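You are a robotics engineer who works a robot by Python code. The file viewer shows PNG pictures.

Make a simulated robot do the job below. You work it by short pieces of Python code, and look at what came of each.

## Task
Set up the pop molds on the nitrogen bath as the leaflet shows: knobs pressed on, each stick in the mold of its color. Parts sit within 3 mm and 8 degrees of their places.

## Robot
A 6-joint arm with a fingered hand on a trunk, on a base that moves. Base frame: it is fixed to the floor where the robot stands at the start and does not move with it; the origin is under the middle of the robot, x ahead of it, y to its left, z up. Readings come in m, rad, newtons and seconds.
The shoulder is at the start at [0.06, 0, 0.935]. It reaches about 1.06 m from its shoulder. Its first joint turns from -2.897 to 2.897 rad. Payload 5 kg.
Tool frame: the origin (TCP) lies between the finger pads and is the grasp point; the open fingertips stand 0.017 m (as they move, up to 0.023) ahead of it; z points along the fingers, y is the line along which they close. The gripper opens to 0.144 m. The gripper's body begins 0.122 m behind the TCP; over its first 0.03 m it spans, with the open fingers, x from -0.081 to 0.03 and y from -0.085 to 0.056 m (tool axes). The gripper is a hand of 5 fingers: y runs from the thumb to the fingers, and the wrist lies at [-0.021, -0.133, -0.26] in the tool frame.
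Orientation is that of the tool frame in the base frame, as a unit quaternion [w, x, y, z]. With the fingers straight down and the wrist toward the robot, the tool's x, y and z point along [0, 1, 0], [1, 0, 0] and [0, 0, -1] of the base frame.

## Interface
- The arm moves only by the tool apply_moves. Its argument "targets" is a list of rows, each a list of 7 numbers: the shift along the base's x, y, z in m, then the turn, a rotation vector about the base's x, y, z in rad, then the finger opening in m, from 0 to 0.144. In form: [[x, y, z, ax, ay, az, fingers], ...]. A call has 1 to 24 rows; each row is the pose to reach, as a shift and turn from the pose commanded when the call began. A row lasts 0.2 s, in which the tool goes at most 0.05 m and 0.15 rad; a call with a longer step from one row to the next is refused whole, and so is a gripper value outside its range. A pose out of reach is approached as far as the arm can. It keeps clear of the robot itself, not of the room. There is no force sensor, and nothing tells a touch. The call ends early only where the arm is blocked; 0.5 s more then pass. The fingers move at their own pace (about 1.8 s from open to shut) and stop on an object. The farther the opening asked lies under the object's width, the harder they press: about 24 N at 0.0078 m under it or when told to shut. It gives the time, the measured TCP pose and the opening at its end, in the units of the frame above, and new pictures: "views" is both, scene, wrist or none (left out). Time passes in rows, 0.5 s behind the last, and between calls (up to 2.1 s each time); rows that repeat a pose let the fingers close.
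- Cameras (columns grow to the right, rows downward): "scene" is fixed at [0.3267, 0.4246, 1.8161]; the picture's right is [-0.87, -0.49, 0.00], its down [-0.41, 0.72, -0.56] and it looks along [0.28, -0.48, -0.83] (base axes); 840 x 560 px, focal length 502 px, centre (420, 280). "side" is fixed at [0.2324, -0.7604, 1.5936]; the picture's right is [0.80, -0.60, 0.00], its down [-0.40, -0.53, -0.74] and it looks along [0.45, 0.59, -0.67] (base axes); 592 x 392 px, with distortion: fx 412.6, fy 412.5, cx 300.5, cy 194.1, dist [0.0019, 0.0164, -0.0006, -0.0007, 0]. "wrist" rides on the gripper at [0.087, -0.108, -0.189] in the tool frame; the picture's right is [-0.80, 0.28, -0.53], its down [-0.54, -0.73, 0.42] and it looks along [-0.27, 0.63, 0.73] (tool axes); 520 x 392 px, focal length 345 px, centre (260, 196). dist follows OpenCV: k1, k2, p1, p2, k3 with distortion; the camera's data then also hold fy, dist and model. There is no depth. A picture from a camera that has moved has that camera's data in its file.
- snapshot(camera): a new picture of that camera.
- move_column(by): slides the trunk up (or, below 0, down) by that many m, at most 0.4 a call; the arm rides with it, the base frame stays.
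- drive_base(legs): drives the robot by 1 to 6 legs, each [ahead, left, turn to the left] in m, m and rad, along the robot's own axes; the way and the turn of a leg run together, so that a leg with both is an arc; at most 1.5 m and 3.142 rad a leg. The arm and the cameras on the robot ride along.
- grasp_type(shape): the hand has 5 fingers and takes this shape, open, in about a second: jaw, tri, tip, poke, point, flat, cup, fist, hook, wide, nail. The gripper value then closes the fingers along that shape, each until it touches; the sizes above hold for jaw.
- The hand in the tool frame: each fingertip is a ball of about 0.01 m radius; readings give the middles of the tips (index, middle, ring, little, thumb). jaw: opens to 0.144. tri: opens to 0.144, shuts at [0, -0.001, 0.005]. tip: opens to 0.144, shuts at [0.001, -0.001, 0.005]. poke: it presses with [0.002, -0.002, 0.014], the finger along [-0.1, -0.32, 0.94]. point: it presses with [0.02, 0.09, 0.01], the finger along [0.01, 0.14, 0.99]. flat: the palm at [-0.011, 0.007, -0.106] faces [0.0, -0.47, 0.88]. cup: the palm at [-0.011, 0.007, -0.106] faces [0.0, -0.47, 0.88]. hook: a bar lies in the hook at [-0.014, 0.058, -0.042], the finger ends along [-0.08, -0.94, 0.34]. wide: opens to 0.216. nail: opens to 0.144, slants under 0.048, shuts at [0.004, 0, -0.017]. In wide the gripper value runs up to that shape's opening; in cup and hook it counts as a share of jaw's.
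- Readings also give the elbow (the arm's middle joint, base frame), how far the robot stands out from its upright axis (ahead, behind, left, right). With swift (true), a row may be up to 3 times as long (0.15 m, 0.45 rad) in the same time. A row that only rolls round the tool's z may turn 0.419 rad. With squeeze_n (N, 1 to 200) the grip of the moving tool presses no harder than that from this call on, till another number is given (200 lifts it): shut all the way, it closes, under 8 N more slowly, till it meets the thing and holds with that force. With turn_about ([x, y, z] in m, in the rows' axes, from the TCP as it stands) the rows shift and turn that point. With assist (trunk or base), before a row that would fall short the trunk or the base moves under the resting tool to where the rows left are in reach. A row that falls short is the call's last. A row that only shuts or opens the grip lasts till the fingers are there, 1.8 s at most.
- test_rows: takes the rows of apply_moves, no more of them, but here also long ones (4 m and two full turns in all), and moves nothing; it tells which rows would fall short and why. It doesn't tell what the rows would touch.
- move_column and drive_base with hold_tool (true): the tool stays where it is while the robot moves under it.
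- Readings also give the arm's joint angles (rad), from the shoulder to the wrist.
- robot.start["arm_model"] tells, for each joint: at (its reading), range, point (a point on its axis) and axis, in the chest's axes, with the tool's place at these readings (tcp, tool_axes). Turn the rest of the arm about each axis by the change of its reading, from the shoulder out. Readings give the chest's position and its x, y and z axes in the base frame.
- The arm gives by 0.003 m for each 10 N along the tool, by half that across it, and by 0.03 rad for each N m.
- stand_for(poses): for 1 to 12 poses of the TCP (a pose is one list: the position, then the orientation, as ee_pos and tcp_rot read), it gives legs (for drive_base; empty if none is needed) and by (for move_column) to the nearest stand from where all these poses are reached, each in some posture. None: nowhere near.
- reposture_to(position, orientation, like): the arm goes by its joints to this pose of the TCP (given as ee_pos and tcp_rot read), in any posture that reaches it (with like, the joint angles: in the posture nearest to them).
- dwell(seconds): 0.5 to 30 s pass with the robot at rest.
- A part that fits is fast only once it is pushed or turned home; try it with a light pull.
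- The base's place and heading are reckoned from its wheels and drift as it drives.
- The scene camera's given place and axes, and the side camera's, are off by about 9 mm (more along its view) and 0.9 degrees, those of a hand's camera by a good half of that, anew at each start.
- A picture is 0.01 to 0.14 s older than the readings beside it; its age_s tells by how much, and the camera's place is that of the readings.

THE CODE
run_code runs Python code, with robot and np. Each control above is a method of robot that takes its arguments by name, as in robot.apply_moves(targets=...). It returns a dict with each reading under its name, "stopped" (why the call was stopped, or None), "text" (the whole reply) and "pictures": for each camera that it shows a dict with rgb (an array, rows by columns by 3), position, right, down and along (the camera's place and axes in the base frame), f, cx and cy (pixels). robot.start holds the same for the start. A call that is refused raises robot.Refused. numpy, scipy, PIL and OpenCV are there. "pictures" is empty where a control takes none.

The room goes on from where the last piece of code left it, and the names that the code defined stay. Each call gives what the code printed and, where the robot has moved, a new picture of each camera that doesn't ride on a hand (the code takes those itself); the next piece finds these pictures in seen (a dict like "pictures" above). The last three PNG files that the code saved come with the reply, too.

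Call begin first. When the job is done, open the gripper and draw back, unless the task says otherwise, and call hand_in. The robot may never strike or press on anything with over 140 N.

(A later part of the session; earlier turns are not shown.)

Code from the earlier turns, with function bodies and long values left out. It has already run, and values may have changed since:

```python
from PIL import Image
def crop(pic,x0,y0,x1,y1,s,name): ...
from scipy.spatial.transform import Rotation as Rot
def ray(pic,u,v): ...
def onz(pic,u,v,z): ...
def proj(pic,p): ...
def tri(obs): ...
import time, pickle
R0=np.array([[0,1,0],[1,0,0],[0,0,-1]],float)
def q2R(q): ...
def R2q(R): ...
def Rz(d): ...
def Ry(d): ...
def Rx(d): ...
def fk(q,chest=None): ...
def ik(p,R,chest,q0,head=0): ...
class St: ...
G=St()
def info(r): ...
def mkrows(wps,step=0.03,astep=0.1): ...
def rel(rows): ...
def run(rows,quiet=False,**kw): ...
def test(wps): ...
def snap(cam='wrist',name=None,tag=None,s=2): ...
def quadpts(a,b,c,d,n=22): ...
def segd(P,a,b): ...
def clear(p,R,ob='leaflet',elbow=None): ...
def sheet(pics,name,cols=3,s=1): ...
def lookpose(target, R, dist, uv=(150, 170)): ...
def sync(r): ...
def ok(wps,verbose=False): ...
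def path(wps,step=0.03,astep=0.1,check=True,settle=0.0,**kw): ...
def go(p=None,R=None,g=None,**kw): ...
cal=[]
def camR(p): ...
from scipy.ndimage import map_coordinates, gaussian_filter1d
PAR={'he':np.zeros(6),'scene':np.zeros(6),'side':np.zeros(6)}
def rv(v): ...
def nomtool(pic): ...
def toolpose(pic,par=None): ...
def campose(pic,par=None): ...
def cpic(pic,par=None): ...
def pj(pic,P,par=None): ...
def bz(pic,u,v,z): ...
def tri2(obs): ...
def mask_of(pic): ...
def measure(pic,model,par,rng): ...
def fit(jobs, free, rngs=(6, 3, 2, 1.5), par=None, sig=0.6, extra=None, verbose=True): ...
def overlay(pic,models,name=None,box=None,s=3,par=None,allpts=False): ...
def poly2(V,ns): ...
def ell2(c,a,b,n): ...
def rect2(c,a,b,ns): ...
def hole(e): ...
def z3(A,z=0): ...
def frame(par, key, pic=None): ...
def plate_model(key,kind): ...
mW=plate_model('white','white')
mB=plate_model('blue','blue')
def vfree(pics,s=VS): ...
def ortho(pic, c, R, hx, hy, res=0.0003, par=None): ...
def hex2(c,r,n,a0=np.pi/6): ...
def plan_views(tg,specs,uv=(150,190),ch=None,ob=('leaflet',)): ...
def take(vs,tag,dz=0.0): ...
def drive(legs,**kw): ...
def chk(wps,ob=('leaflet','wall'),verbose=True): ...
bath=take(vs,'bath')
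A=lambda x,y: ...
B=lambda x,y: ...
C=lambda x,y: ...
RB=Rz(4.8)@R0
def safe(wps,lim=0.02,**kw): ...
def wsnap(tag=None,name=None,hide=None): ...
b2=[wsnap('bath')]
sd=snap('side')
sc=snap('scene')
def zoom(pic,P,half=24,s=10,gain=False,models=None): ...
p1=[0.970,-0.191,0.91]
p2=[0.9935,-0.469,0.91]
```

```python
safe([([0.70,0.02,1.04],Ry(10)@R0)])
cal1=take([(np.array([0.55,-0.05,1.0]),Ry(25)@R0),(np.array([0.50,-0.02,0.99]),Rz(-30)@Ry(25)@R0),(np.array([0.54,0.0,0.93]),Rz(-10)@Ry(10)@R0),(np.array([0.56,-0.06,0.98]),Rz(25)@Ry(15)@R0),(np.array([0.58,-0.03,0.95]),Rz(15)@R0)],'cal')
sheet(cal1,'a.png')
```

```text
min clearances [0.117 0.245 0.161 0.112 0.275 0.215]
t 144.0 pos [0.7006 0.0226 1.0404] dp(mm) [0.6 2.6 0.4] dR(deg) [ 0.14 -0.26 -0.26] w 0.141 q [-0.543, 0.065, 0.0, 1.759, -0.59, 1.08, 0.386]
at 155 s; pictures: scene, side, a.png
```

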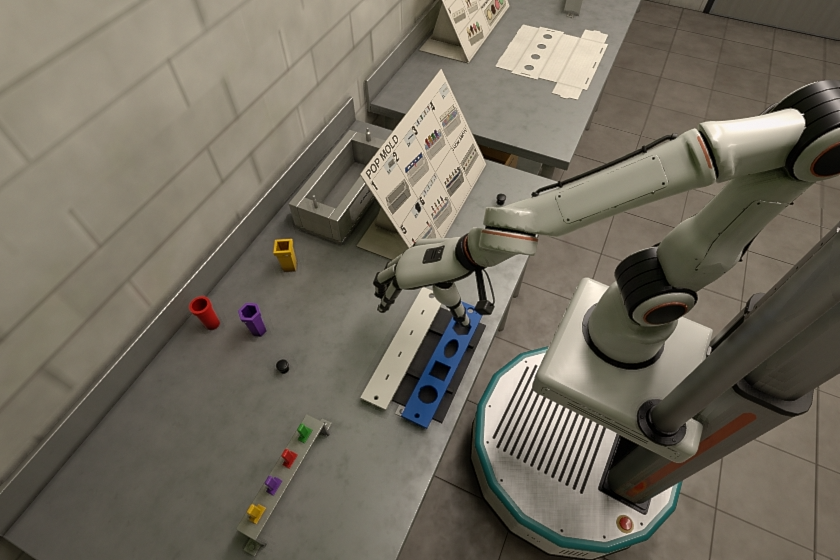

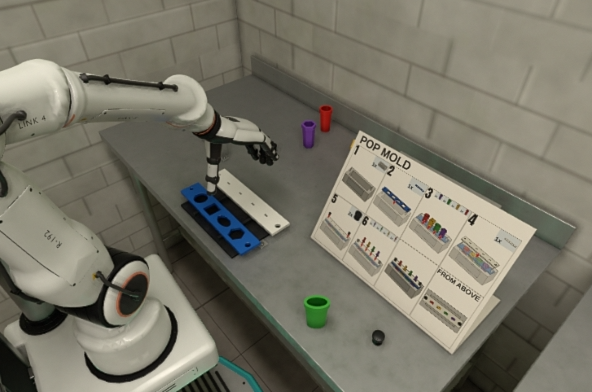

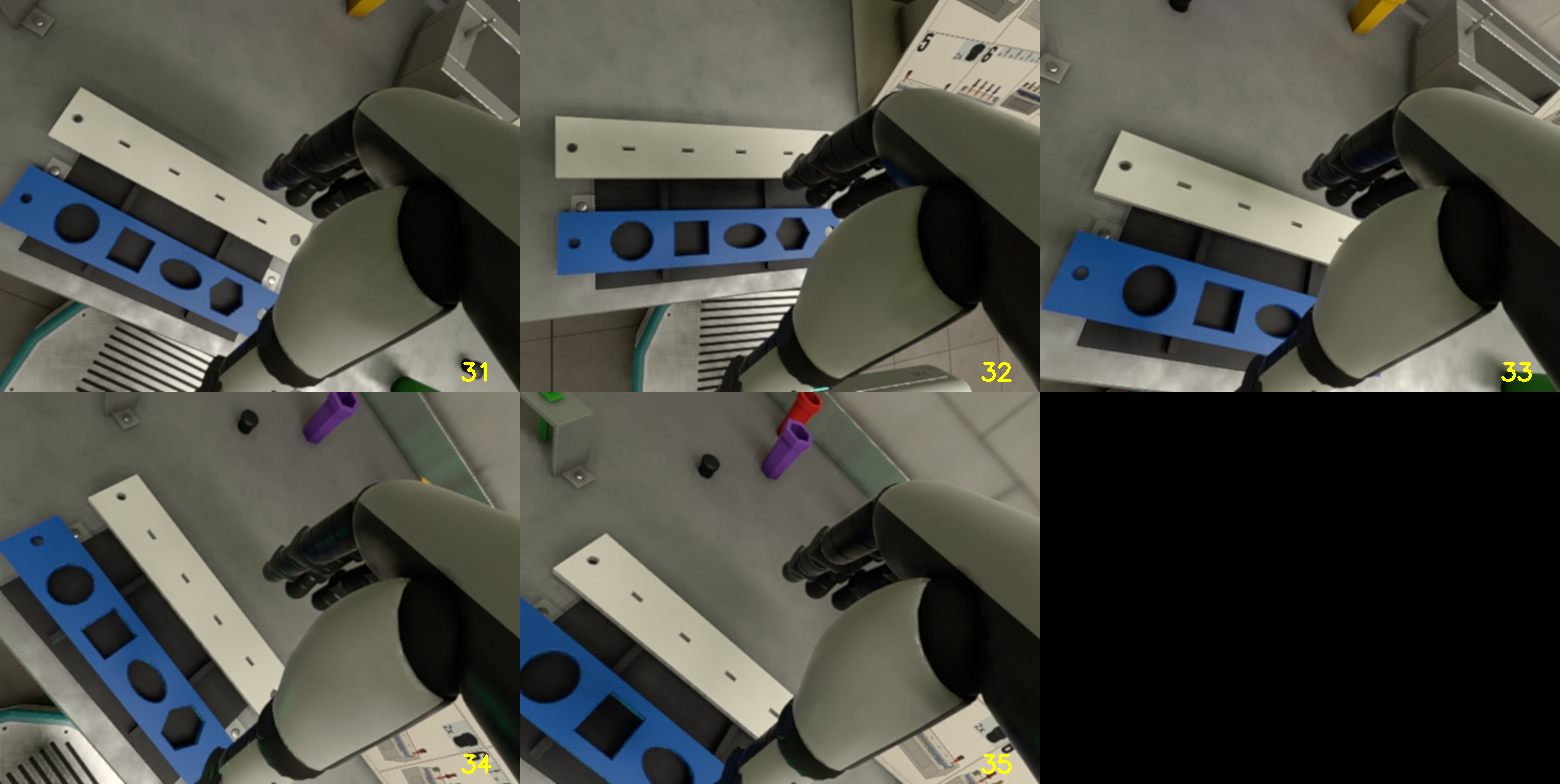

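```python
def measure(pic,model,par,rng):
    C=cpic(pic,par); E=model(par,C['position'],pic); P,T,N,use,col=E[:5]
    uv=np.atleast_2d(proj(C,P)); t=np.atleast_2d(proj(C,P+1e-4*T))-uv; t/=np.linalg.norm(t,axis=1)[:,None]+1e-12
    n=np.stack([-t[:,1],t[:,0]],1); sg=np.sign((n*(np.atleast_2d(proj(C,P+1e-4*N))-uv)).sum(1)); n*=sg[:,None]
    m=mask_of(pic);h,w=m.shape
    uv=np.clip(np.nan_to_num(uv),-1e4,1e4)
    ui=np.clip(uv[:,0].astype(int),0,w-1);vi=np.clip(uv[:,1].astype(int),0,h-1)
    use=use&(m[vi,ui]>0)&((P-C['position'])@C['along']>0.02)
    s=np.arange(-rng-2,rng+2.01,0.25)
    X=uv[:,None,:]+s[None,:,None]*n[:,None,:]
    img=pic['rgb'].astype(float); prof=np.zeros(X.shape[:2]+(3,))
    for o in (-0.7,0,0.7):
        Y=X+o*t[:,None,:]
        prof+=np.stack([map_coordinates(img[...,c],[Y[...,1]-0.5,Y[...,0]-0.5],order=1,mode='nearest') for c in range(3)],-1)/3
    dp=gaussian_filter1d(prof,2.0,axis=1,order=1)*4
    col=np.broadcast_to(col,(len(P),3))
    g=np.where((np.abs(col).sum(1)==0)[:,None],np.linalg.norm(dp,axis=2)/1.7,-(dp*col[:,None,:]).sum(2))
    rid=col[:,0]==9
    if rid.any(): g[rid]=-gaussian_filter1d(prof[rid].mean(2),2.5,axis=1,order=2)*16*0.4
    g2=g[:,8:-8]; k=g2.argmax(1); ii=np.arange(len(P)); k2=k+8
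    a,b,c=g[ii,k2-1],g[ii,k2],g[ii,k2+1]; off=np.clip(0.5*(a-c)/np.minimum(a-2*b+c,-1e-9),-1,1)
    d=s[k2]+0.25*off
    use=use&(k>0)&(k<g2.shape[1]-1)&(b>(E[5] if len(E)>5 else 5))
    i=np.where(use)[0]
    return i,uv[i]+d[i,None]*n[i],n[i]
def seg2(a,b,n,nrm):
    a=np.array(a,float);b=np.array(b,float);s=(np.arange(n)+0.5)/n
    return a+np.outer(s,b-a),np.tile((b-a)/np.linalg.norm(b-a),(n,1)),np.tile(np.array(nrm,float),(n,1))
def occluded_by_box(P,cam,t,R,half,top=0.0,bot=-0.008):
    # does the sight line cross the slab |x|<half[0], |y|<half[1] between bot and top
    p=(P-t)@R;c=(cam-t)@R;out=np.zeros(len(P),bool)
    for z in (top,bot):
        s=(z-p[:,2])/(c[2]-p[:,2]);x=p+s[:,None]*(c-p);out|=(s>0)&(np.abs(x[:,0])<half[0])&(np.abs(x[:,1])<half[1])
    return out
def mBath(par,cam,pic):
    t,R=frame(par,'bath');a,b,ai,bi,bev=par['bath_d']
    Z=[0,0,0];RG=[9,9,9]
    es=[(seg2((a,-b+.003),(a,b-.003),40,(1,0)),Z),(seg2((-ai,-bi+.004),(-ai,bi-.004),36,(1,0)),Z),
        (seg2((ai+bev,-b+.003),(ai+bev,b-.003),40,(-1,0)),RG),(seg2((-a+bev,-b+.003),(-a+bev,b-.003),40,(-1,0)),RG),
        (seg2((-a+.003,b),(a-.003,b),24,(0,1)),Z),(seg2((-a+.003,-b),(a-.003,-b),24,(0,-1)),Z),
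        (seg2((-ai+.004,bi),(ai-.004,bi),20,(0,-1)),Z),(seg2((-ai+.004,-bi),(ai-.004,-bi),20,(0,1)),Z)]
    P,T,N=[z3(np.vstack([e[0][i] for e in es]))@R.T for i in range(3)];P=P+t
    col=np.vstack([np.tile(e[1],(len(e[0][0]),1)) for e in es]).astype(float)
    use=np.ones(len(P),bool)
    for key in pic.get('occ',[]):
        tt,RR=frame(par,key,pic); use&=~occluded_by_box(P,cam,tt,RR,(0.033,0.155))
    return P,T,N,use,col,3
def pins(par=None):
    par=par or PAR;t,R=frame(par,'bath');hp=par['blue_d'][3];out=[]
    for y,r in((hp,0.004),(-hp,0.0065)):
        for z,rr in((0,r),(0.02,r),(0.036,0.003)): out.append(z3(ell2((0,y),rr,rr,16)[0],z)@R.T+t)
    return np.vstack(out)
HAND70=np.array([(240,215),(255,175),(290,135),(345,105),(375,83),(420,85),(520,120),(520,392),(212,392),(200,335),(215,315),(270,312),(283,262),(268,245),(245,232)])
for p in b2: p['hide']=[HAND70]
PAR['bath']=np.array([0.981,-0.3295,0.8915,0,0,np.radians(4.8)]);PAR['bath_d']=np.array([0.07,0.1565,0.045,0.1215,0.0003])
jobs=[(p,m) for p in cal+cal1 for m in (mW,mB)]+[(p,mBath) for p in bath+b2]
free={'he':[0.004]*3+[0.008]*3,'st1':[.005,.005,.0005,.0005,.0005,.01],'white':[.01,.01,.01,0,0,.05],'blue':[.01,.01,.01,0,0,.05],'white_d':[.003,.004,0,.003,.001,.001,.002,.0005,.001],'blue_d':[.003,.004,.002,.003,.001,.001,.002]+[.003]*5,'bath':[.01,.01,.01,0,0,.05],'bath_d':[.003]*4+[0],**vfree(cal+cal1+bath+b2)}
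t0=time.time();SD=fit(jobs,free,rngs=(6,4,2,1.5));print(time.time()-t0)
for k in free: print(k,np.round(PAR[k]*1000,2),np.round(SD[k]*1000,2) if k[0]!='v' else '')
overlay(bath[1],[mBath,pins()],'a.png',(0,150,290,360),4);overlay(b2[2],[mBath,pins()],'b.png',(0,100,320,392),3.5);
Image.fromarray(np.vstack([np.hstack([zoom(q,p1,gain=True,models=[pins()]) for q in(b2[2],b2[3],bath[0])]),np.hstack([zoom(q,p2,gain=True,models=[pins()]) for q in (b2[1],bath[1],bath[2])])])).save('c.png')
```

```text
n,med|r|: [(5, 121, 0.06), (5, 133, 0.22), (6, 98, 0.06), (6, 115, 0.15), (7, 106, 0.07), (7, 105, 0.12), (8, 107, 0.08), (8, 165, 0.08), (9, 103, 0.05), (9, 185, 0.1), (10, 124, 0.08), (10, 135, 0.13), (11, 124, 0.08), (11, 202, 0.2), (12, 124, 0.07), (12, 129, 0.15), (13, 95, 0.05), (13, 130, 0.17), (31, 100, 0.11), (31, 163, 0.11), (32, 100, 0.11), (32, 159, 0.13), (33, 79, 0.06), (33, 115, 0.18), (34, 95, 0.05), (34, 155, 0.1), (35, 88, 0.06), (35, 66, 0.12), (19, 188, 0.09), (20, 240, 0.11), (21, 240, 0.15), (22, 241, 0.12), (23, 239, 0.07), (24, 233, 0.08), (25, 128, 0.07), (26, 109, 0.09), (29, 124, 0.14), (30, 79, 0.22)]
21.181233167648315
he [-4.64  3.95  1.94  0.13 -5.08 -1.77] [0.53 0.65 1.05 1.33 0.97 1.65]
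st1 [ 1.12 -0.68 -0.24 -0.13  0.16 -0.15] [0.46 0.47 0.32 0.46 0.48 1.03]
white [610.75  -7.06 827.2    0.     0.    74.5 ] [0.47 0.38 0.82 0.   0.   2.01]
blue [517.07 -15.28 826.65   0.     0.    56.17] [0.39 0.38 0.8  0.   0.   2.01]
white_d [ 59.32 302.04   5.   137.17   4.33   6.86  58.12   1.96   5.91] [0.21 0.92 0.   0.42 0.06 0.12 0.19 0.04 0.08]
blue_d [ 59.57 301.55   7.35 137.39   4.41   7.08  58.19  19.4   17.47  13.4   23.69  21.2 ] [0.19 0.9  0.21 0.42 0.08 0.13 0.18 0.07 0.07 0.1  0.13 0.1 ]
bath [ 982.65 -329.06  894.53    0.      0.     84.75] [0.65 0.7  1.07 0.   0.   2.24]
bath_d [ 69.3  154.77  45.82 120.18   0.3 ] [0.14 0.29 0.09 0.22 0.  ]
v5 [ 0.57  0.32  0.15 -0.28 -0.25 -0.2 ] 
v6 [ 0.31  0.06 -0.19  0.53 -0.19 -0.4 ] 
v7 [-0.53 -0.18 -0.12 -0.5   0.39  0.88] 
v8 [ 0.36  0.28  0.38  0.04 -0.87 -0.72] 
v9 [ 0.34 -0.41  0.51 -0.74 -0.46  0.34] 
v10 [-0.07  0.27  0.04  0.3   0.7   0.29] 
v11 [-0.18 -0.48 -0.11 -0.66  1.25  0.47] 
v12 [-0.57 -0.05 -0.07  0.4   0.7  -0.43] 
v13 [-0.25  0.21 -0.24  0.27  0.34 -0.56] 
v31 [ 0.32  0.47 -0.32  0.25 -0.28  0.99] 
v32 [-0.5   0.12  0.24  0.2   0.32 -0.36] 
v33 [-0.31 -0.44  0.18 -0.08  0.85 -0.16] 
v34 [ 0.26 -0.31 -0.03 -0.67  0.1   0.67] 
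v35 [ 0.25  0.15 -0.41  0.37  0.17 -1.34] 
v19 [-0.26 -0.21  0.24 -1.11 -0.27  0.01] 
v20 [-0.07 -0.19 -0.2  -1.04  0.49  0.04] 
v21 [ 0.24  0.17 -0.22 -0.59  0.09  0.43] 
v22 [ 0.61 -0.2   0.05 -0.08 -1.26 -0.12] 
v23 [ 0.52  0.5  -0.4   1.1  -0.69 -0.39] 
v24 [-0.35  0.17  0.76  0.99  0.01 -0.14] 
v25 [-0.5  -0.21  0.2  -0.41  0.39  0.14] 
v26 [-0.3  -0.23 -0.42 -0.07  0.7  -0.54] 
v29 [ 0.31 -0.2  -0.14  0.12  0.47  0.5 ] 
v30 [-0.22  0.4   0.12 -0.09  0.02  0.43]
at 155 s; pictures: a.png, b.png, c.png
```

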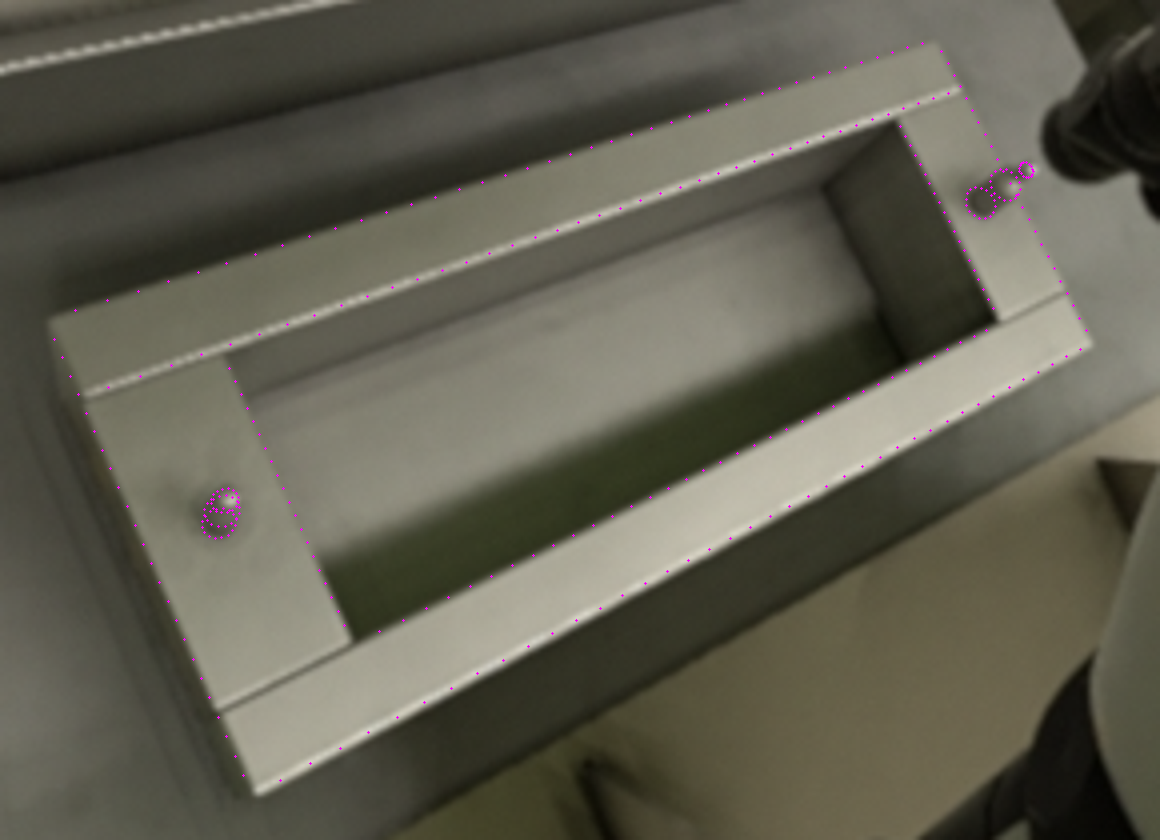

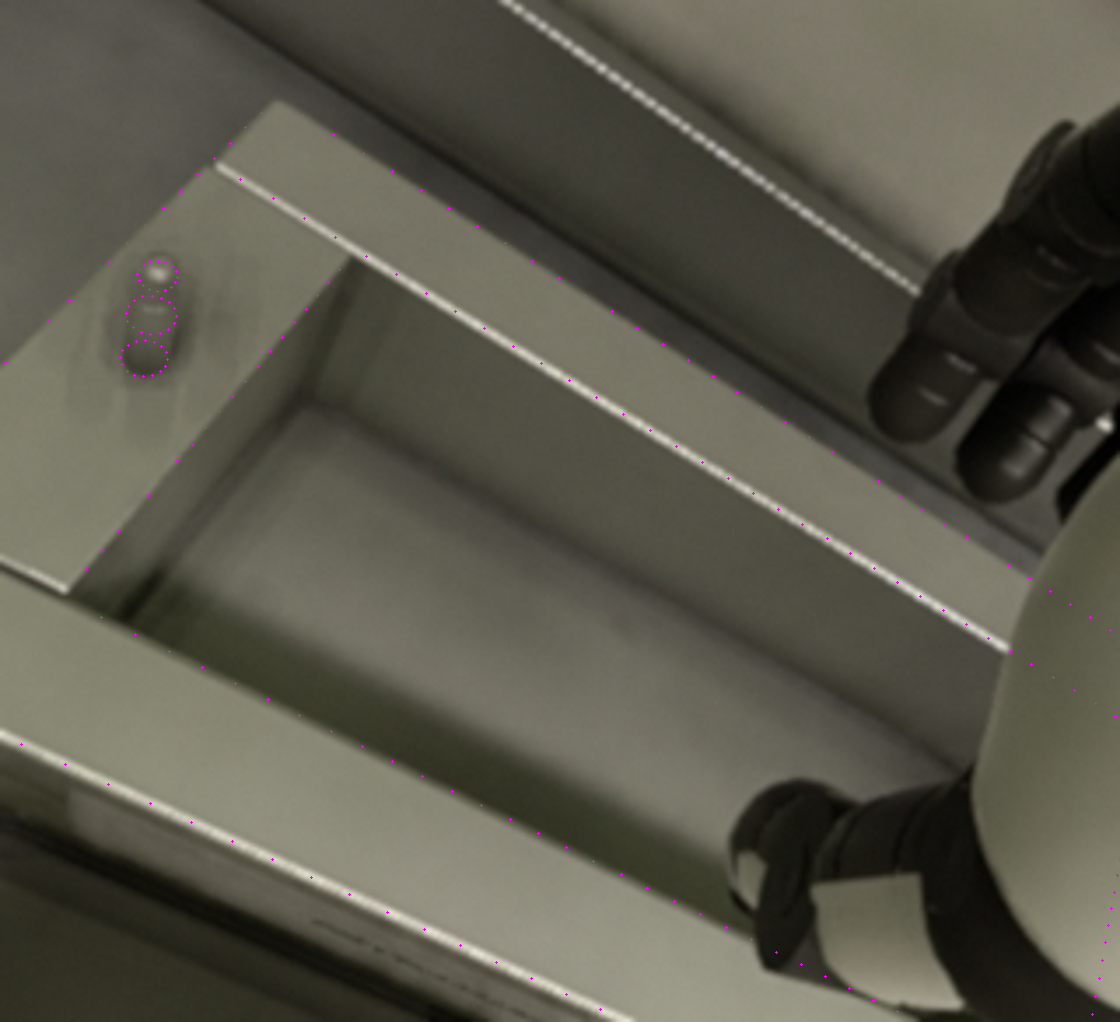

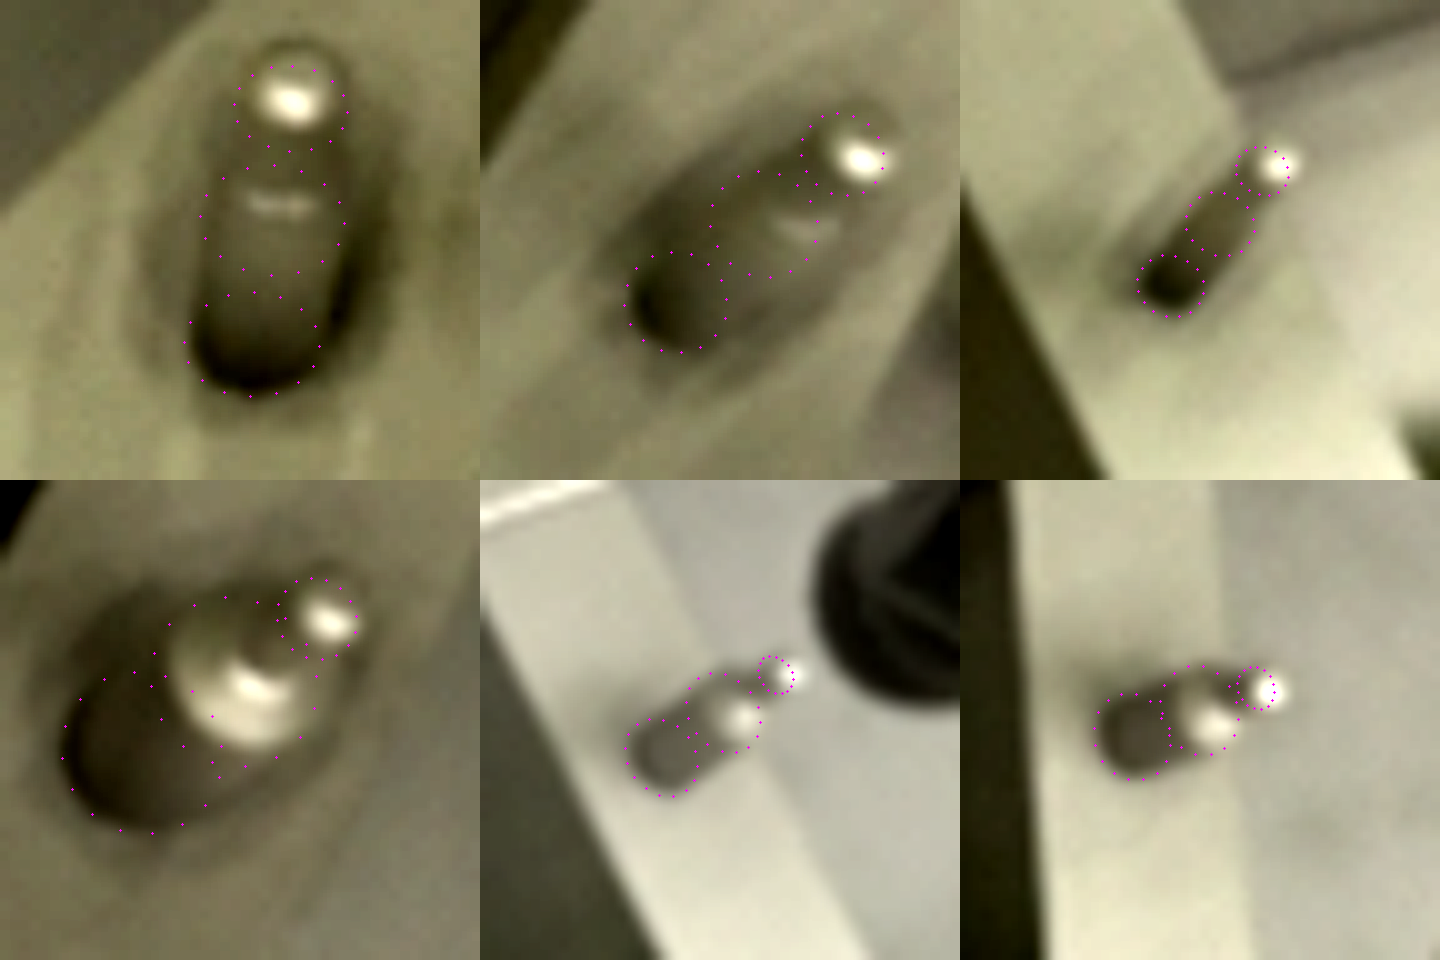

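```python
def w2r(p,R):
    s=PAR.get('st%d'%G.stand,np.zeros(6));c=np.array([0.8,-0.2,0.9]);Rs=rv(s[3:])
    return Rs.T@(np.array(p)-c-s[:3])+c,Rs.T@R
def shape(s):
    r=robot.grasp_type(shape=s);G.last=r;G.g=0.144;print(r['gripper_width'],r['fingertips'])
go([0.56,-0.01,0.93],Rz(3.2)@R0)
shape('tri')
tp=[]
for g in (0.075,0.058,0.04,0.02):
    go(g=g,quiet=True);r=robot.dwell(seconds=0.6);G.last=r;print(g,r['gripper_width'],r['fingertips']);tp.append(wsnap('tri'))
def tipcirc(pic,r=0.009):
    t,R=toolpose(pic);o=campose(pic)[0];out=[]
    for c in pic['fingertips']:
        c=R@np.array(c)+t;d=(c-o)/np.linalg.norm(c-o);a=np.cross(d,[0,0,1]);a/=np.linalg.norm(a);b=np.cross(d,a)
        th=np.linspace(0,2*np.pi,30);out.append(c+r*(np.outer(np.cos(th),a)+np.outer(np.sin(th),b)))
    return np.vstack(out)
Image.fromarray(np.vstack([np.hstack([overlay(p,[tipcirc(p)],None,(170,140,370,392),3) for p in tp[i:i+2]]) for i in (0,2)])).save('a.png')
```

```text
t 155.9 pos [ 0.5591 -0.0089  0.931 ] dp(mm) [-0.9  1.1  1. ] dR(deg) [-0.16 -0.17 -0.28] w 0.141 q [-0.761, -0.295, 0.0, 2.45, -0.948, 0.705, 1.084]  
0.1382 [[0.0118, 0.0789, 0.0064], [-0.0133, 0.0822, 0.0061], [-0.0352, -0.0093, -0.0721], [-0.0505, -0.0134, -0.0807], [0.0001, -0.0824, 0.003]]
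0.075 0.0743 [[0.0125, 0.0479, 0.0053], [-0.0129, 0.048, 0.0056], [-0.0353, -0.0102, -0.0794], [-0.0507, -0.0115, -0.0874], [0.0012, -0.0476, 0.004]]
0.058 0.0581 [[0.0116, 0.0385, 0.0053], [-0.0129, 0.0386, 0.007], [-0.0341, -0.0103, -0.078], [-0.0519, -0.0102, -0.0873], [0.0007, -0.0391, 0.0038]]
0.04 0.0402 [[0.0119, 0.0305, 0.0062], [-0.013, 0.0299, 0.0062], [-0.0341, -0.0103, -0.078], [-0.0519, -0.0102, -0.0873], [-0.0002, -0.031, 0.0038]]
0.02 0.0199 [[0.0118, 0.019, 0.0061], [-0.0136, 0.0199, 0.0054], [-0.0355, -0.0097, -0.0777], [-0.0506, -0.0108, -0.0874], [0.0002, -0.0209, 0.0039]]
at 166 s; pictures: scene, side, a.png
```

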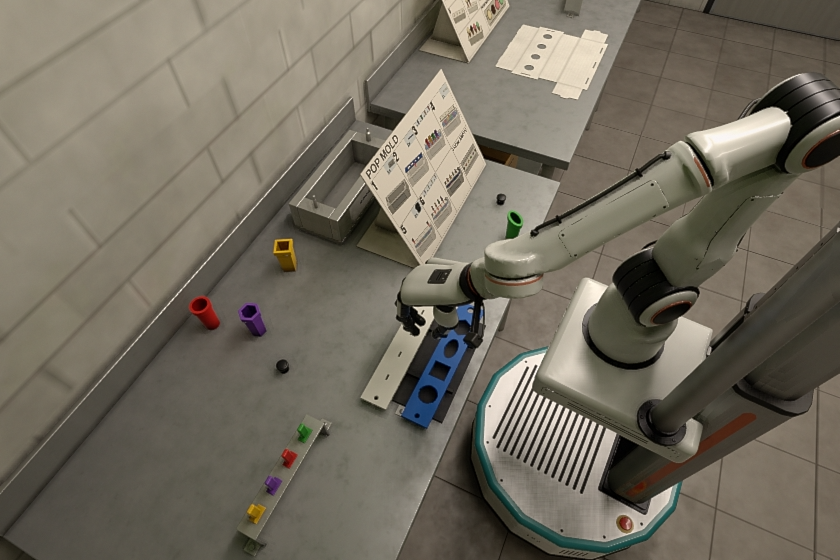

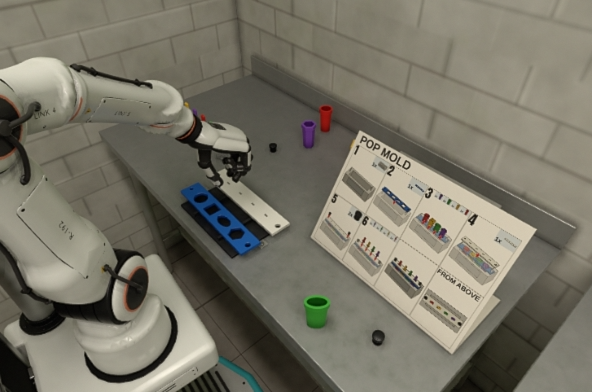

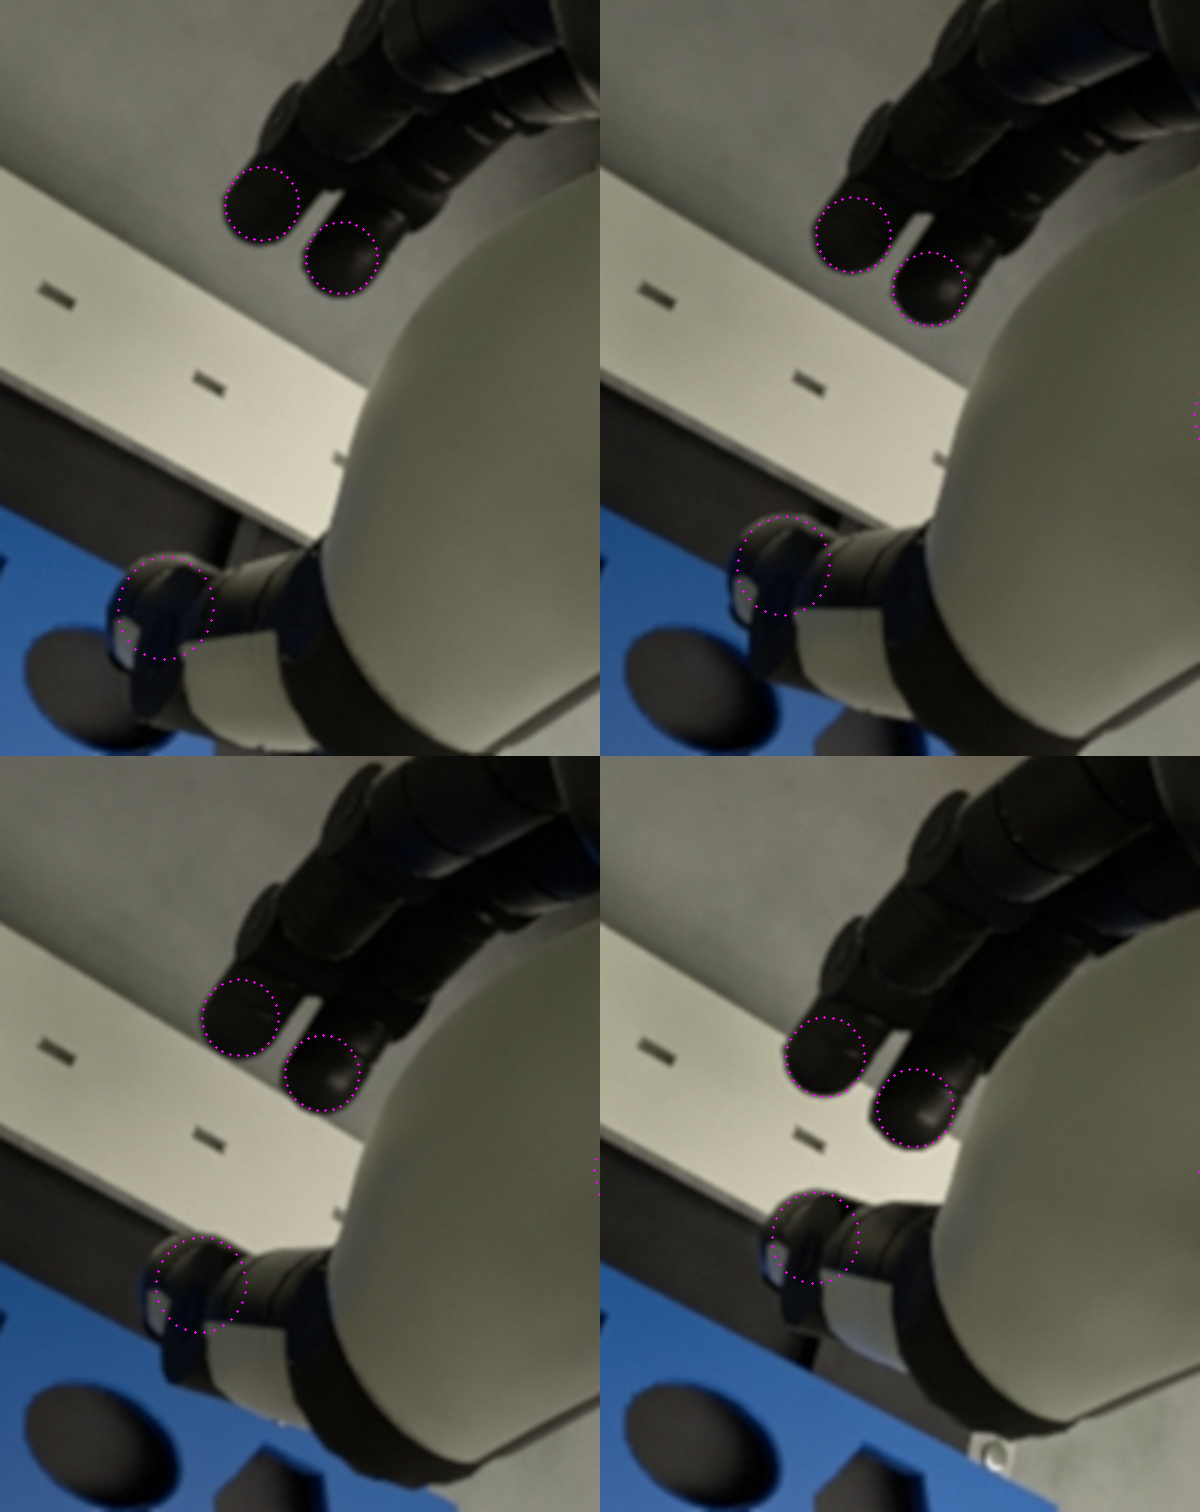

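```python
go(g=0.074)
t,R=frame(PAR,'blue');pg,Rg=w2r(t+[0,0,0.001],R@R0);print(pg)
ok([(pg+[0,0,0.06],Rg,0.074),(pg,Rg,0.074)],True)
for z in (1.035,1.0,0.97,0.94):
    for n,p,Rr in (('blue',pg,Rg),('blue+',pg+[0,0,0.1],Rg),('place',[0.982,-0.329,0.91],RB),('over',[0.982,-0.329,1.12],RB)):
        q,e,pts=ik(p,Rr,np.array([0.15,-0.24,z]),G.last['joint angles']);print(z,n,np.round(q,2),round(e,4),clear(np.array(p),Rr,'leaflet',pts[3]))
```

```text
t 166.8 pos [ 0.5592 -0.0091  0.9309] dp(mm) [-0.8  0.9  0.9] dR(deg) [-0.16 -0.   -0.12] w 0.0727 q [-0.757, -0.295, 0.0, 2.449, -0.937, 0.702, 1.072]  
[ 0.5159 -0.0146  0.8279]
would fall short: row 1, 2 (row 1: joint 3 at its end (1 is at the shoulder); short by 0.011 m and 0.0 rad; the last pose is in reach with the trunk moved by -0.1 m; with assist the robot looks for a place from which the rows are in reach)
1.035 blue [-0.85 -0.1   0.    2.57 -1.25  0.58  1.59] 0.0213 [0.132 0.361 0.272 0.368]
1.035 blue+ [-0.85 -0.41  0.    2.55 -0.96  0.77  1.12] 0.0 [0.155 0.402 0.314 0.413]
1.035 place [ 0.19  0.69  0.    1.25  0.12  0.69 -0.64] 0.0 [0.051 0.019 0.013 0.044]
1.035 over [ 0.19  0.67  0.    0.77 -0.17  1.27 -0.66] 0.0 [0.063 0.215 0.174 0.242]
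1.0 blue [-0.85 -0.22  0.    2.57 -1.11  0.64  1.39] 0.0147 [0.132 0.361 0.272 0.368]
1.0 blue+ [-0.85 -0.46  0.    2.49 -0.91  0.87  0.98] 0.0 [0.155 0.402 0.314 0.413]
1.0 place [ 0.19  0.66  0.    1.21  0.07  0.77 -0.63] 0.0 [0.051 0.019 0.013 0.044]
1.0 over [ 0.19  0.73  0.    0.58 -0.24  1.43 -0.69] 0.0 [0.063 0.215 0.174 0.228]
0.97 blue [-0.85 -0.32  0.    2.57 -1.04  0.7   1.26] 0.0069 [0.132 0.361 0.272 0.368]
0.97 blue+ [-0.85 -0.5   0.    2.44 -0.88  0.95  0.88] 0.0 [0.155 0.402 0.314 0.413]
0.97 place [ 0.19  0.65  0.    1.16  0.03  0.84 -0.63] 0.0 [0.051 0.019 0.013 0.044]
0.97 over [ 0.19  0.9   0.    0.21 -0.35  1.69 -0.76] 0.0018 [0.063 0.215 0.174 0.196]
0.94 blue [-0.85 -0.4   0.    2.55 -0.97  0.76  1.14] 0.0 [0.132 0.361 0.272 0.368]
0.94 blue+ [-0.85 -0.52  0.    2.38 -0.86  1.04  0.8 ] 0.0 [0.155 0.402 0.314 0.413]
0.94 place [ 0.19  0.64  0.    1.11 -0.01  0.91 -0.63] 0.0 [0.051 0.019 0.013 0.044]
0.94 over [ 0.19  0.87  0.    0.21 -0.35  1.7  -0.75] 0.0135 [0.063 0.215 0.174 0.19 ]
at 167 s; pictures: scene, side
```

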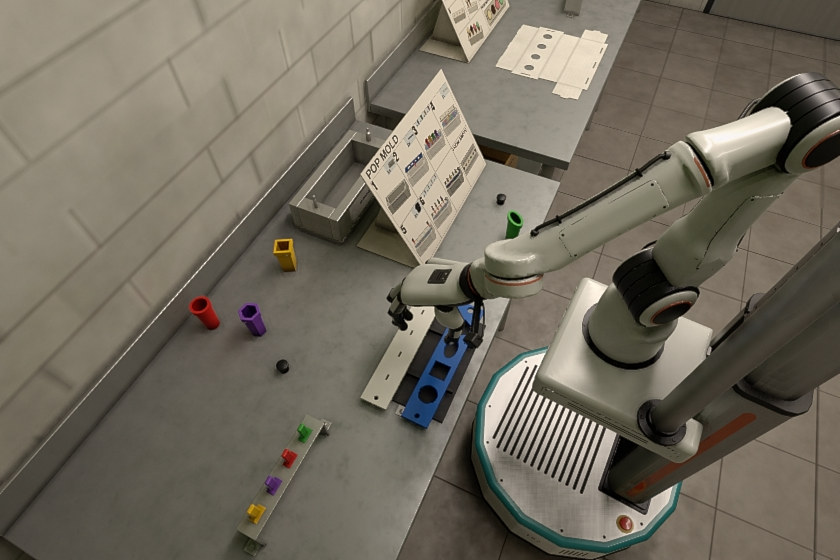

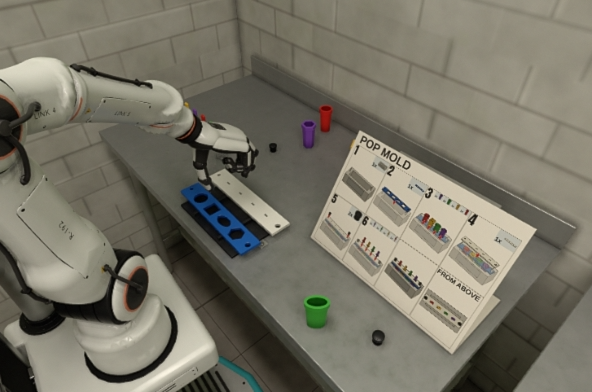

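```python
def newstand(legs):
    prev=PAR.get('st%d'%G.stand,np.zeros(6)).copy(); r=drive(legs); PAR['st%d'%G.stand]=prev; return r
newstand([[0,-0.07,0]])
HANDT=np.array([(238,200),(262,160),(290,130),(345,100),(375,83),(420,85),(520,120),(520,392),(210,392),(200,335),(210,315),(270,310),(283,262),(268,242),(245,228)])
t,R=frame(PAR,'blue')
pv=[]
for dz in (0.11,0.06,0.03):
    pg,Rg=w2r(t+[0,0,0.001+dz],R@R0)
    go(pg,Rg,0.074,settle=0.8);pv.append(wsnap('pre',hide=[HANDT]))
ST=[.004,.004,.0005,.0005,.0005,.006]
SD=fit([(p,m) for p in pv for m in (mW,mB)],{'st2':ST,**vfree(pv)},rngs=(6,3,1.5))
print(PAR['st2']*1000)
def tooldev(pic):
    t,R=toolpose(pic);return t,R
for p in pv:
    tt,RR=toolpose(p);print((tt-t)@R*1000,np.degrees(Rot.from_matrix(R.T@RR@R0.T).as_rotvec()))
overlay(pv[-1],[mW,mB],'a.png',s=2.5);
```

```text
stand 2 None [0.1504, -0.3116, -0.0] [0.1496, -0.3092, 1.0346] [0.5585, -0.0767, 0.9304]
t 169.4 pos [ 0.5163 -0.016   0.9383] dp(mm) [ 0.4 -1.4  0.4] dR(deg) [-0.17  0.    0.01] w 0.0727 q [-0.991, -0.246, 0.0, 2.388, -1.021, 0.874, 1.23]  
t 170.7 pos [ 0.5158 -0.014   0.8855] dp(mm) [-0.1  0.6 -2.4] dR(deg) [-0.17  0.    0.01] w 0.0727 q [-0.995, -0.15, 0.0, 2.445, -1.127, 0.757, 1.447]  
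t 171.8 pos [ 0.5172 -0.0141  0.8568] dp(mm) [ 1.3  0.5 -1.1] dR(deg) [-0.17  0.    0.01] w 0.0728 q [-0.993, -0.079, 0.0, 2.47, -1.22, 0.695, 1.599]  
n,med|r|: [(40, 70, 0.07), (40, 84, 0.19), (41, 60, 0.1), (41, 92, 0.2), (42, 59, 0.08), (42, 89, 0.28)]
[ 0.7632 -0.76   -0.5727 -0.0302  0.1968 -0.0913]
[  0.5074  -1.1356 110.974 ] [-0.128   0.0118 -0.0735]
[-0.0883 -0.0964 59.8379] [-0.1282 -0.0077 -0.0909]
[ 1.0461  0.2634 29.286 ] [-0.1418  0.0127 -0.011 ]
at 172 s; pictures: scene, side, a.png
```

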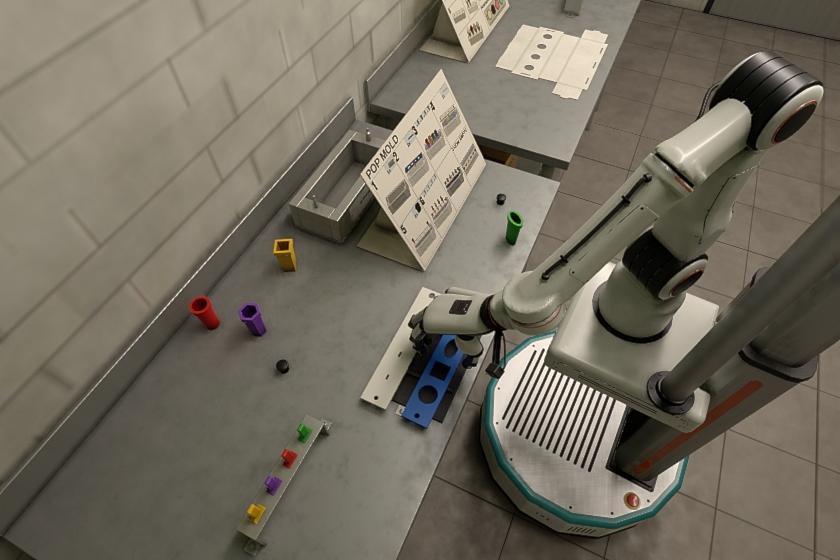

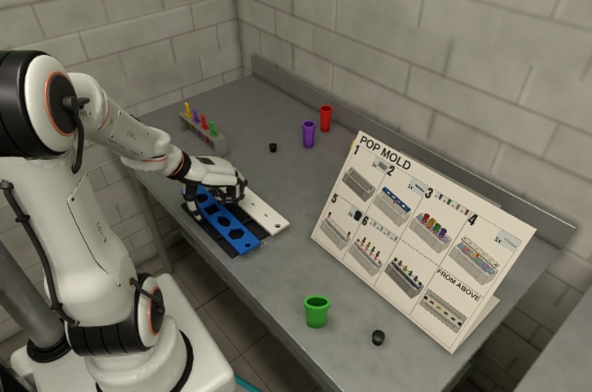

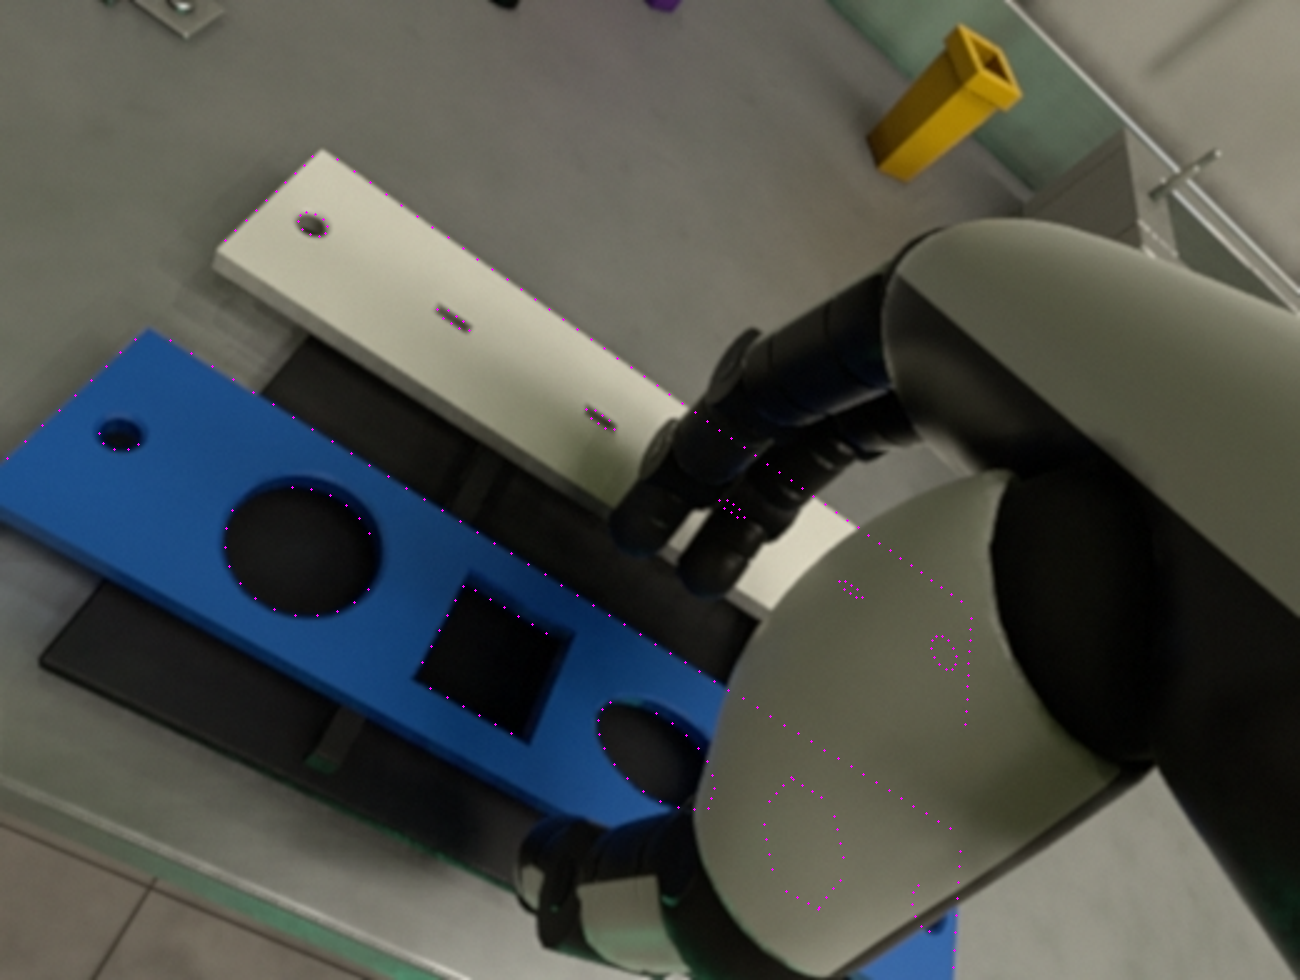

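```python
pg,Rg=w2r(t+[-0.0005,0,0.002],R@R0)
go(pg,Rg,0.074,step=0.008,settle=0.6);a=wsnap('pre',hide=[HANDT])
fit([(a,m) for m in (mW,mB)],vfree([a]),rngs=(4,2,1.5))
tt,RR=toolpose(a);print((tt-t)@R*1000,np.degrees(Rot.from_matrix(R.T@RR@R0.T).as_rotvec()))
def grip(g,n=None,rows=1):
    kw={} if n is None else {'squeeze_n':n}
    r=run([(G.p,G.R,g)]*rows,quiet=True,**kw);print('w',r['gripper_width'],'tips',r['fingertips'],np.array(r['ee_pos'])-G.p);return r
grip(0.062);grip(0.0,18,3)
b=wsnap('held',hide=[HANDT])
Image.fromarray(np.hstack([overlay(q,[mW,mB],None,(0,80,320,392),2.4) for q in (a,b)])).save('a.png')
```

```text
t 173.3 pos [ 0.5155 -0.0146  0.8286] dp(mm) [-0.3 -0.1 -0.6] dR(deg) [-0.16 -0.16  0.02] w 0.0736 q [-0.997, -0.007, 0.0, 2.491, -1.337, 0.649, 1.768]  
n,med|r|: [(43, 59, 0.29), (43, 78, 0.29)]
[-0.2462 -0.2559  0.489 ] [-0.1449 -0.0002 -0.0548]
w 0.0615 tips [[0.012, 0.0404, 0.0068], [-0.013, 0.0418, 0.0064], [-0.0353, -0.0102, -0.0784], [-0.0524, -0.0122, -0.0881], [0.0, -0.0415, 0.0052]] [-0.0002 -0.0001 -0.001 ]
w 0.0498 tips [[0.013, 0.0357, 0.0056], [-0.0118, 0.0357, 0.006], [-0.0353, -0.009, -0.0907], [-0.0518, -0.0082, -0.0997], [0.0006, -0.0376, 0.0047]] [-0.0001 -0.0001 -0.0008]
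at 176 s; pictures: scene, side, a.png
```

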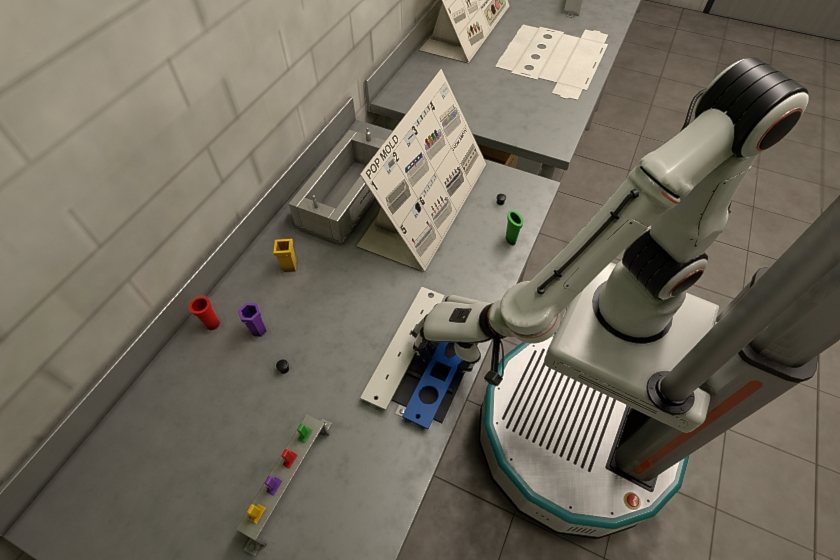

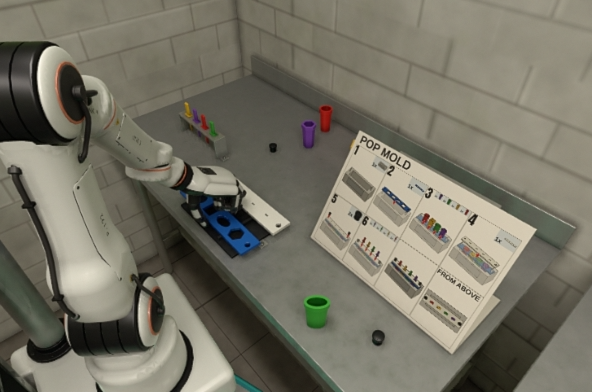

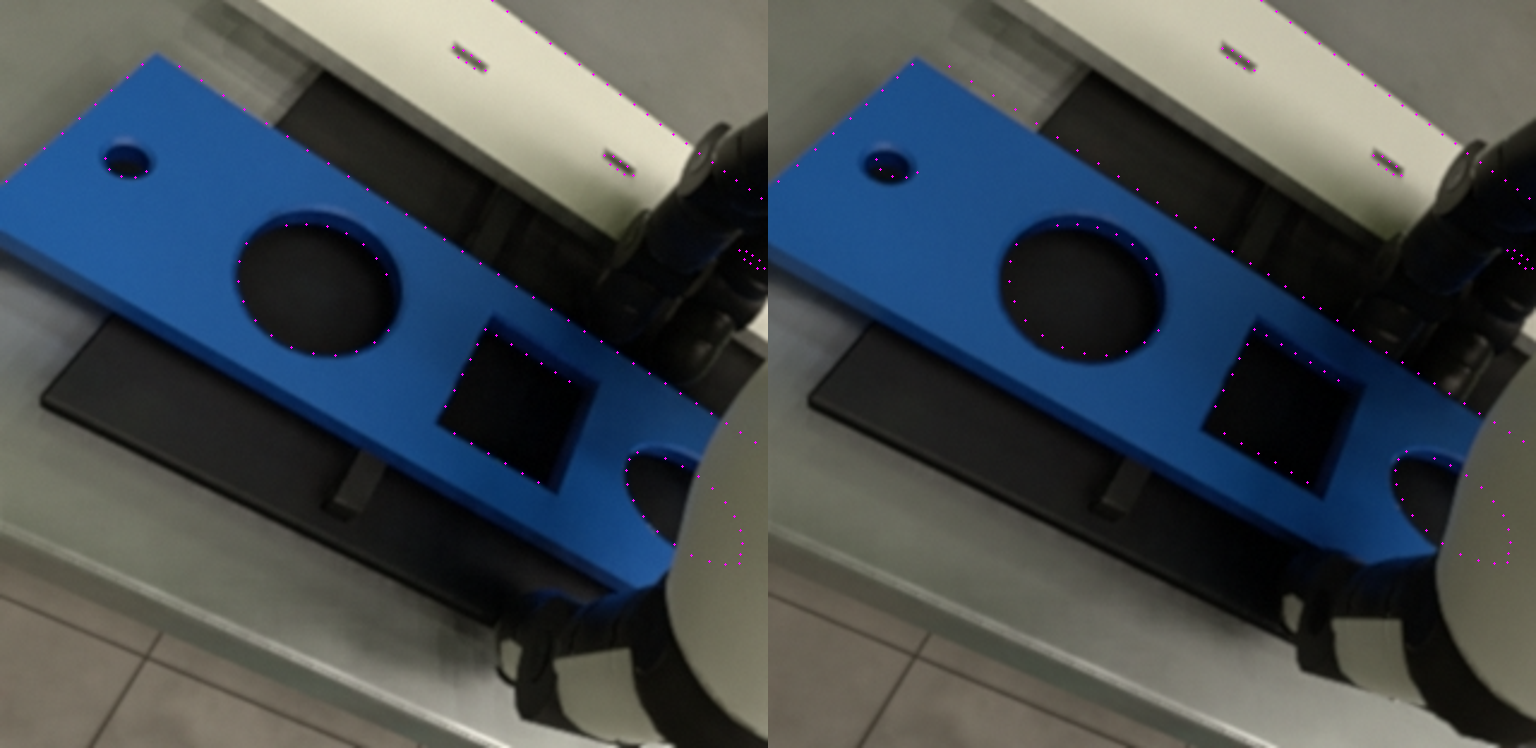

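```python
r=robot.dwell(seconds=0.6);G.last=r;print(r['gripper_width'],r['fingertips'])
b=wsnap('held',hide=[HANDT])
PAR['h_blue']=np.array([-0.001,0,-0.001,0,0,0.0])
mHB=plate_model('h_blue','blue')
SD=fit([(b,mHB)],{'h_blue':[.005,.005,.005,.05,.05,.05]},rngs=(6,3,2,1.5))
print(PAR['h_blue'][:3]*1000,np.degrees(PAR['h_blue'][3:]),SD['h_blue']*1000)
b2_=dict(b);b2_['rgb']=(255*(b['rgb']/255.)**0.55).astype(np.uint8)
overlay(b2_,[mHB,tipcirc(b)],'a.png',(140,170,330,392),5);
crop(seen['side'],170,150,290,270,8,'b.png')
```

```text
0.0498 [[0.013, 0.0357, 0.0056], [-0.0118, 0.0357, 0.006], [-0.035, -0.0055, -0.0927], [-0.0519, -0.0079, -0.1], [0.0006, -0.0376, 0.0047]]
n,med|r|: [(45, 77, 0.15)]
[-1.3904  0.5993 -0.4563] [ 0.0558 -1.1631  0.373 ] [0.3343 0.1115 0.5534 5.1772 5.6073 3.2879]
at 177 s; pictures: scene, side, a.png, b.png
```

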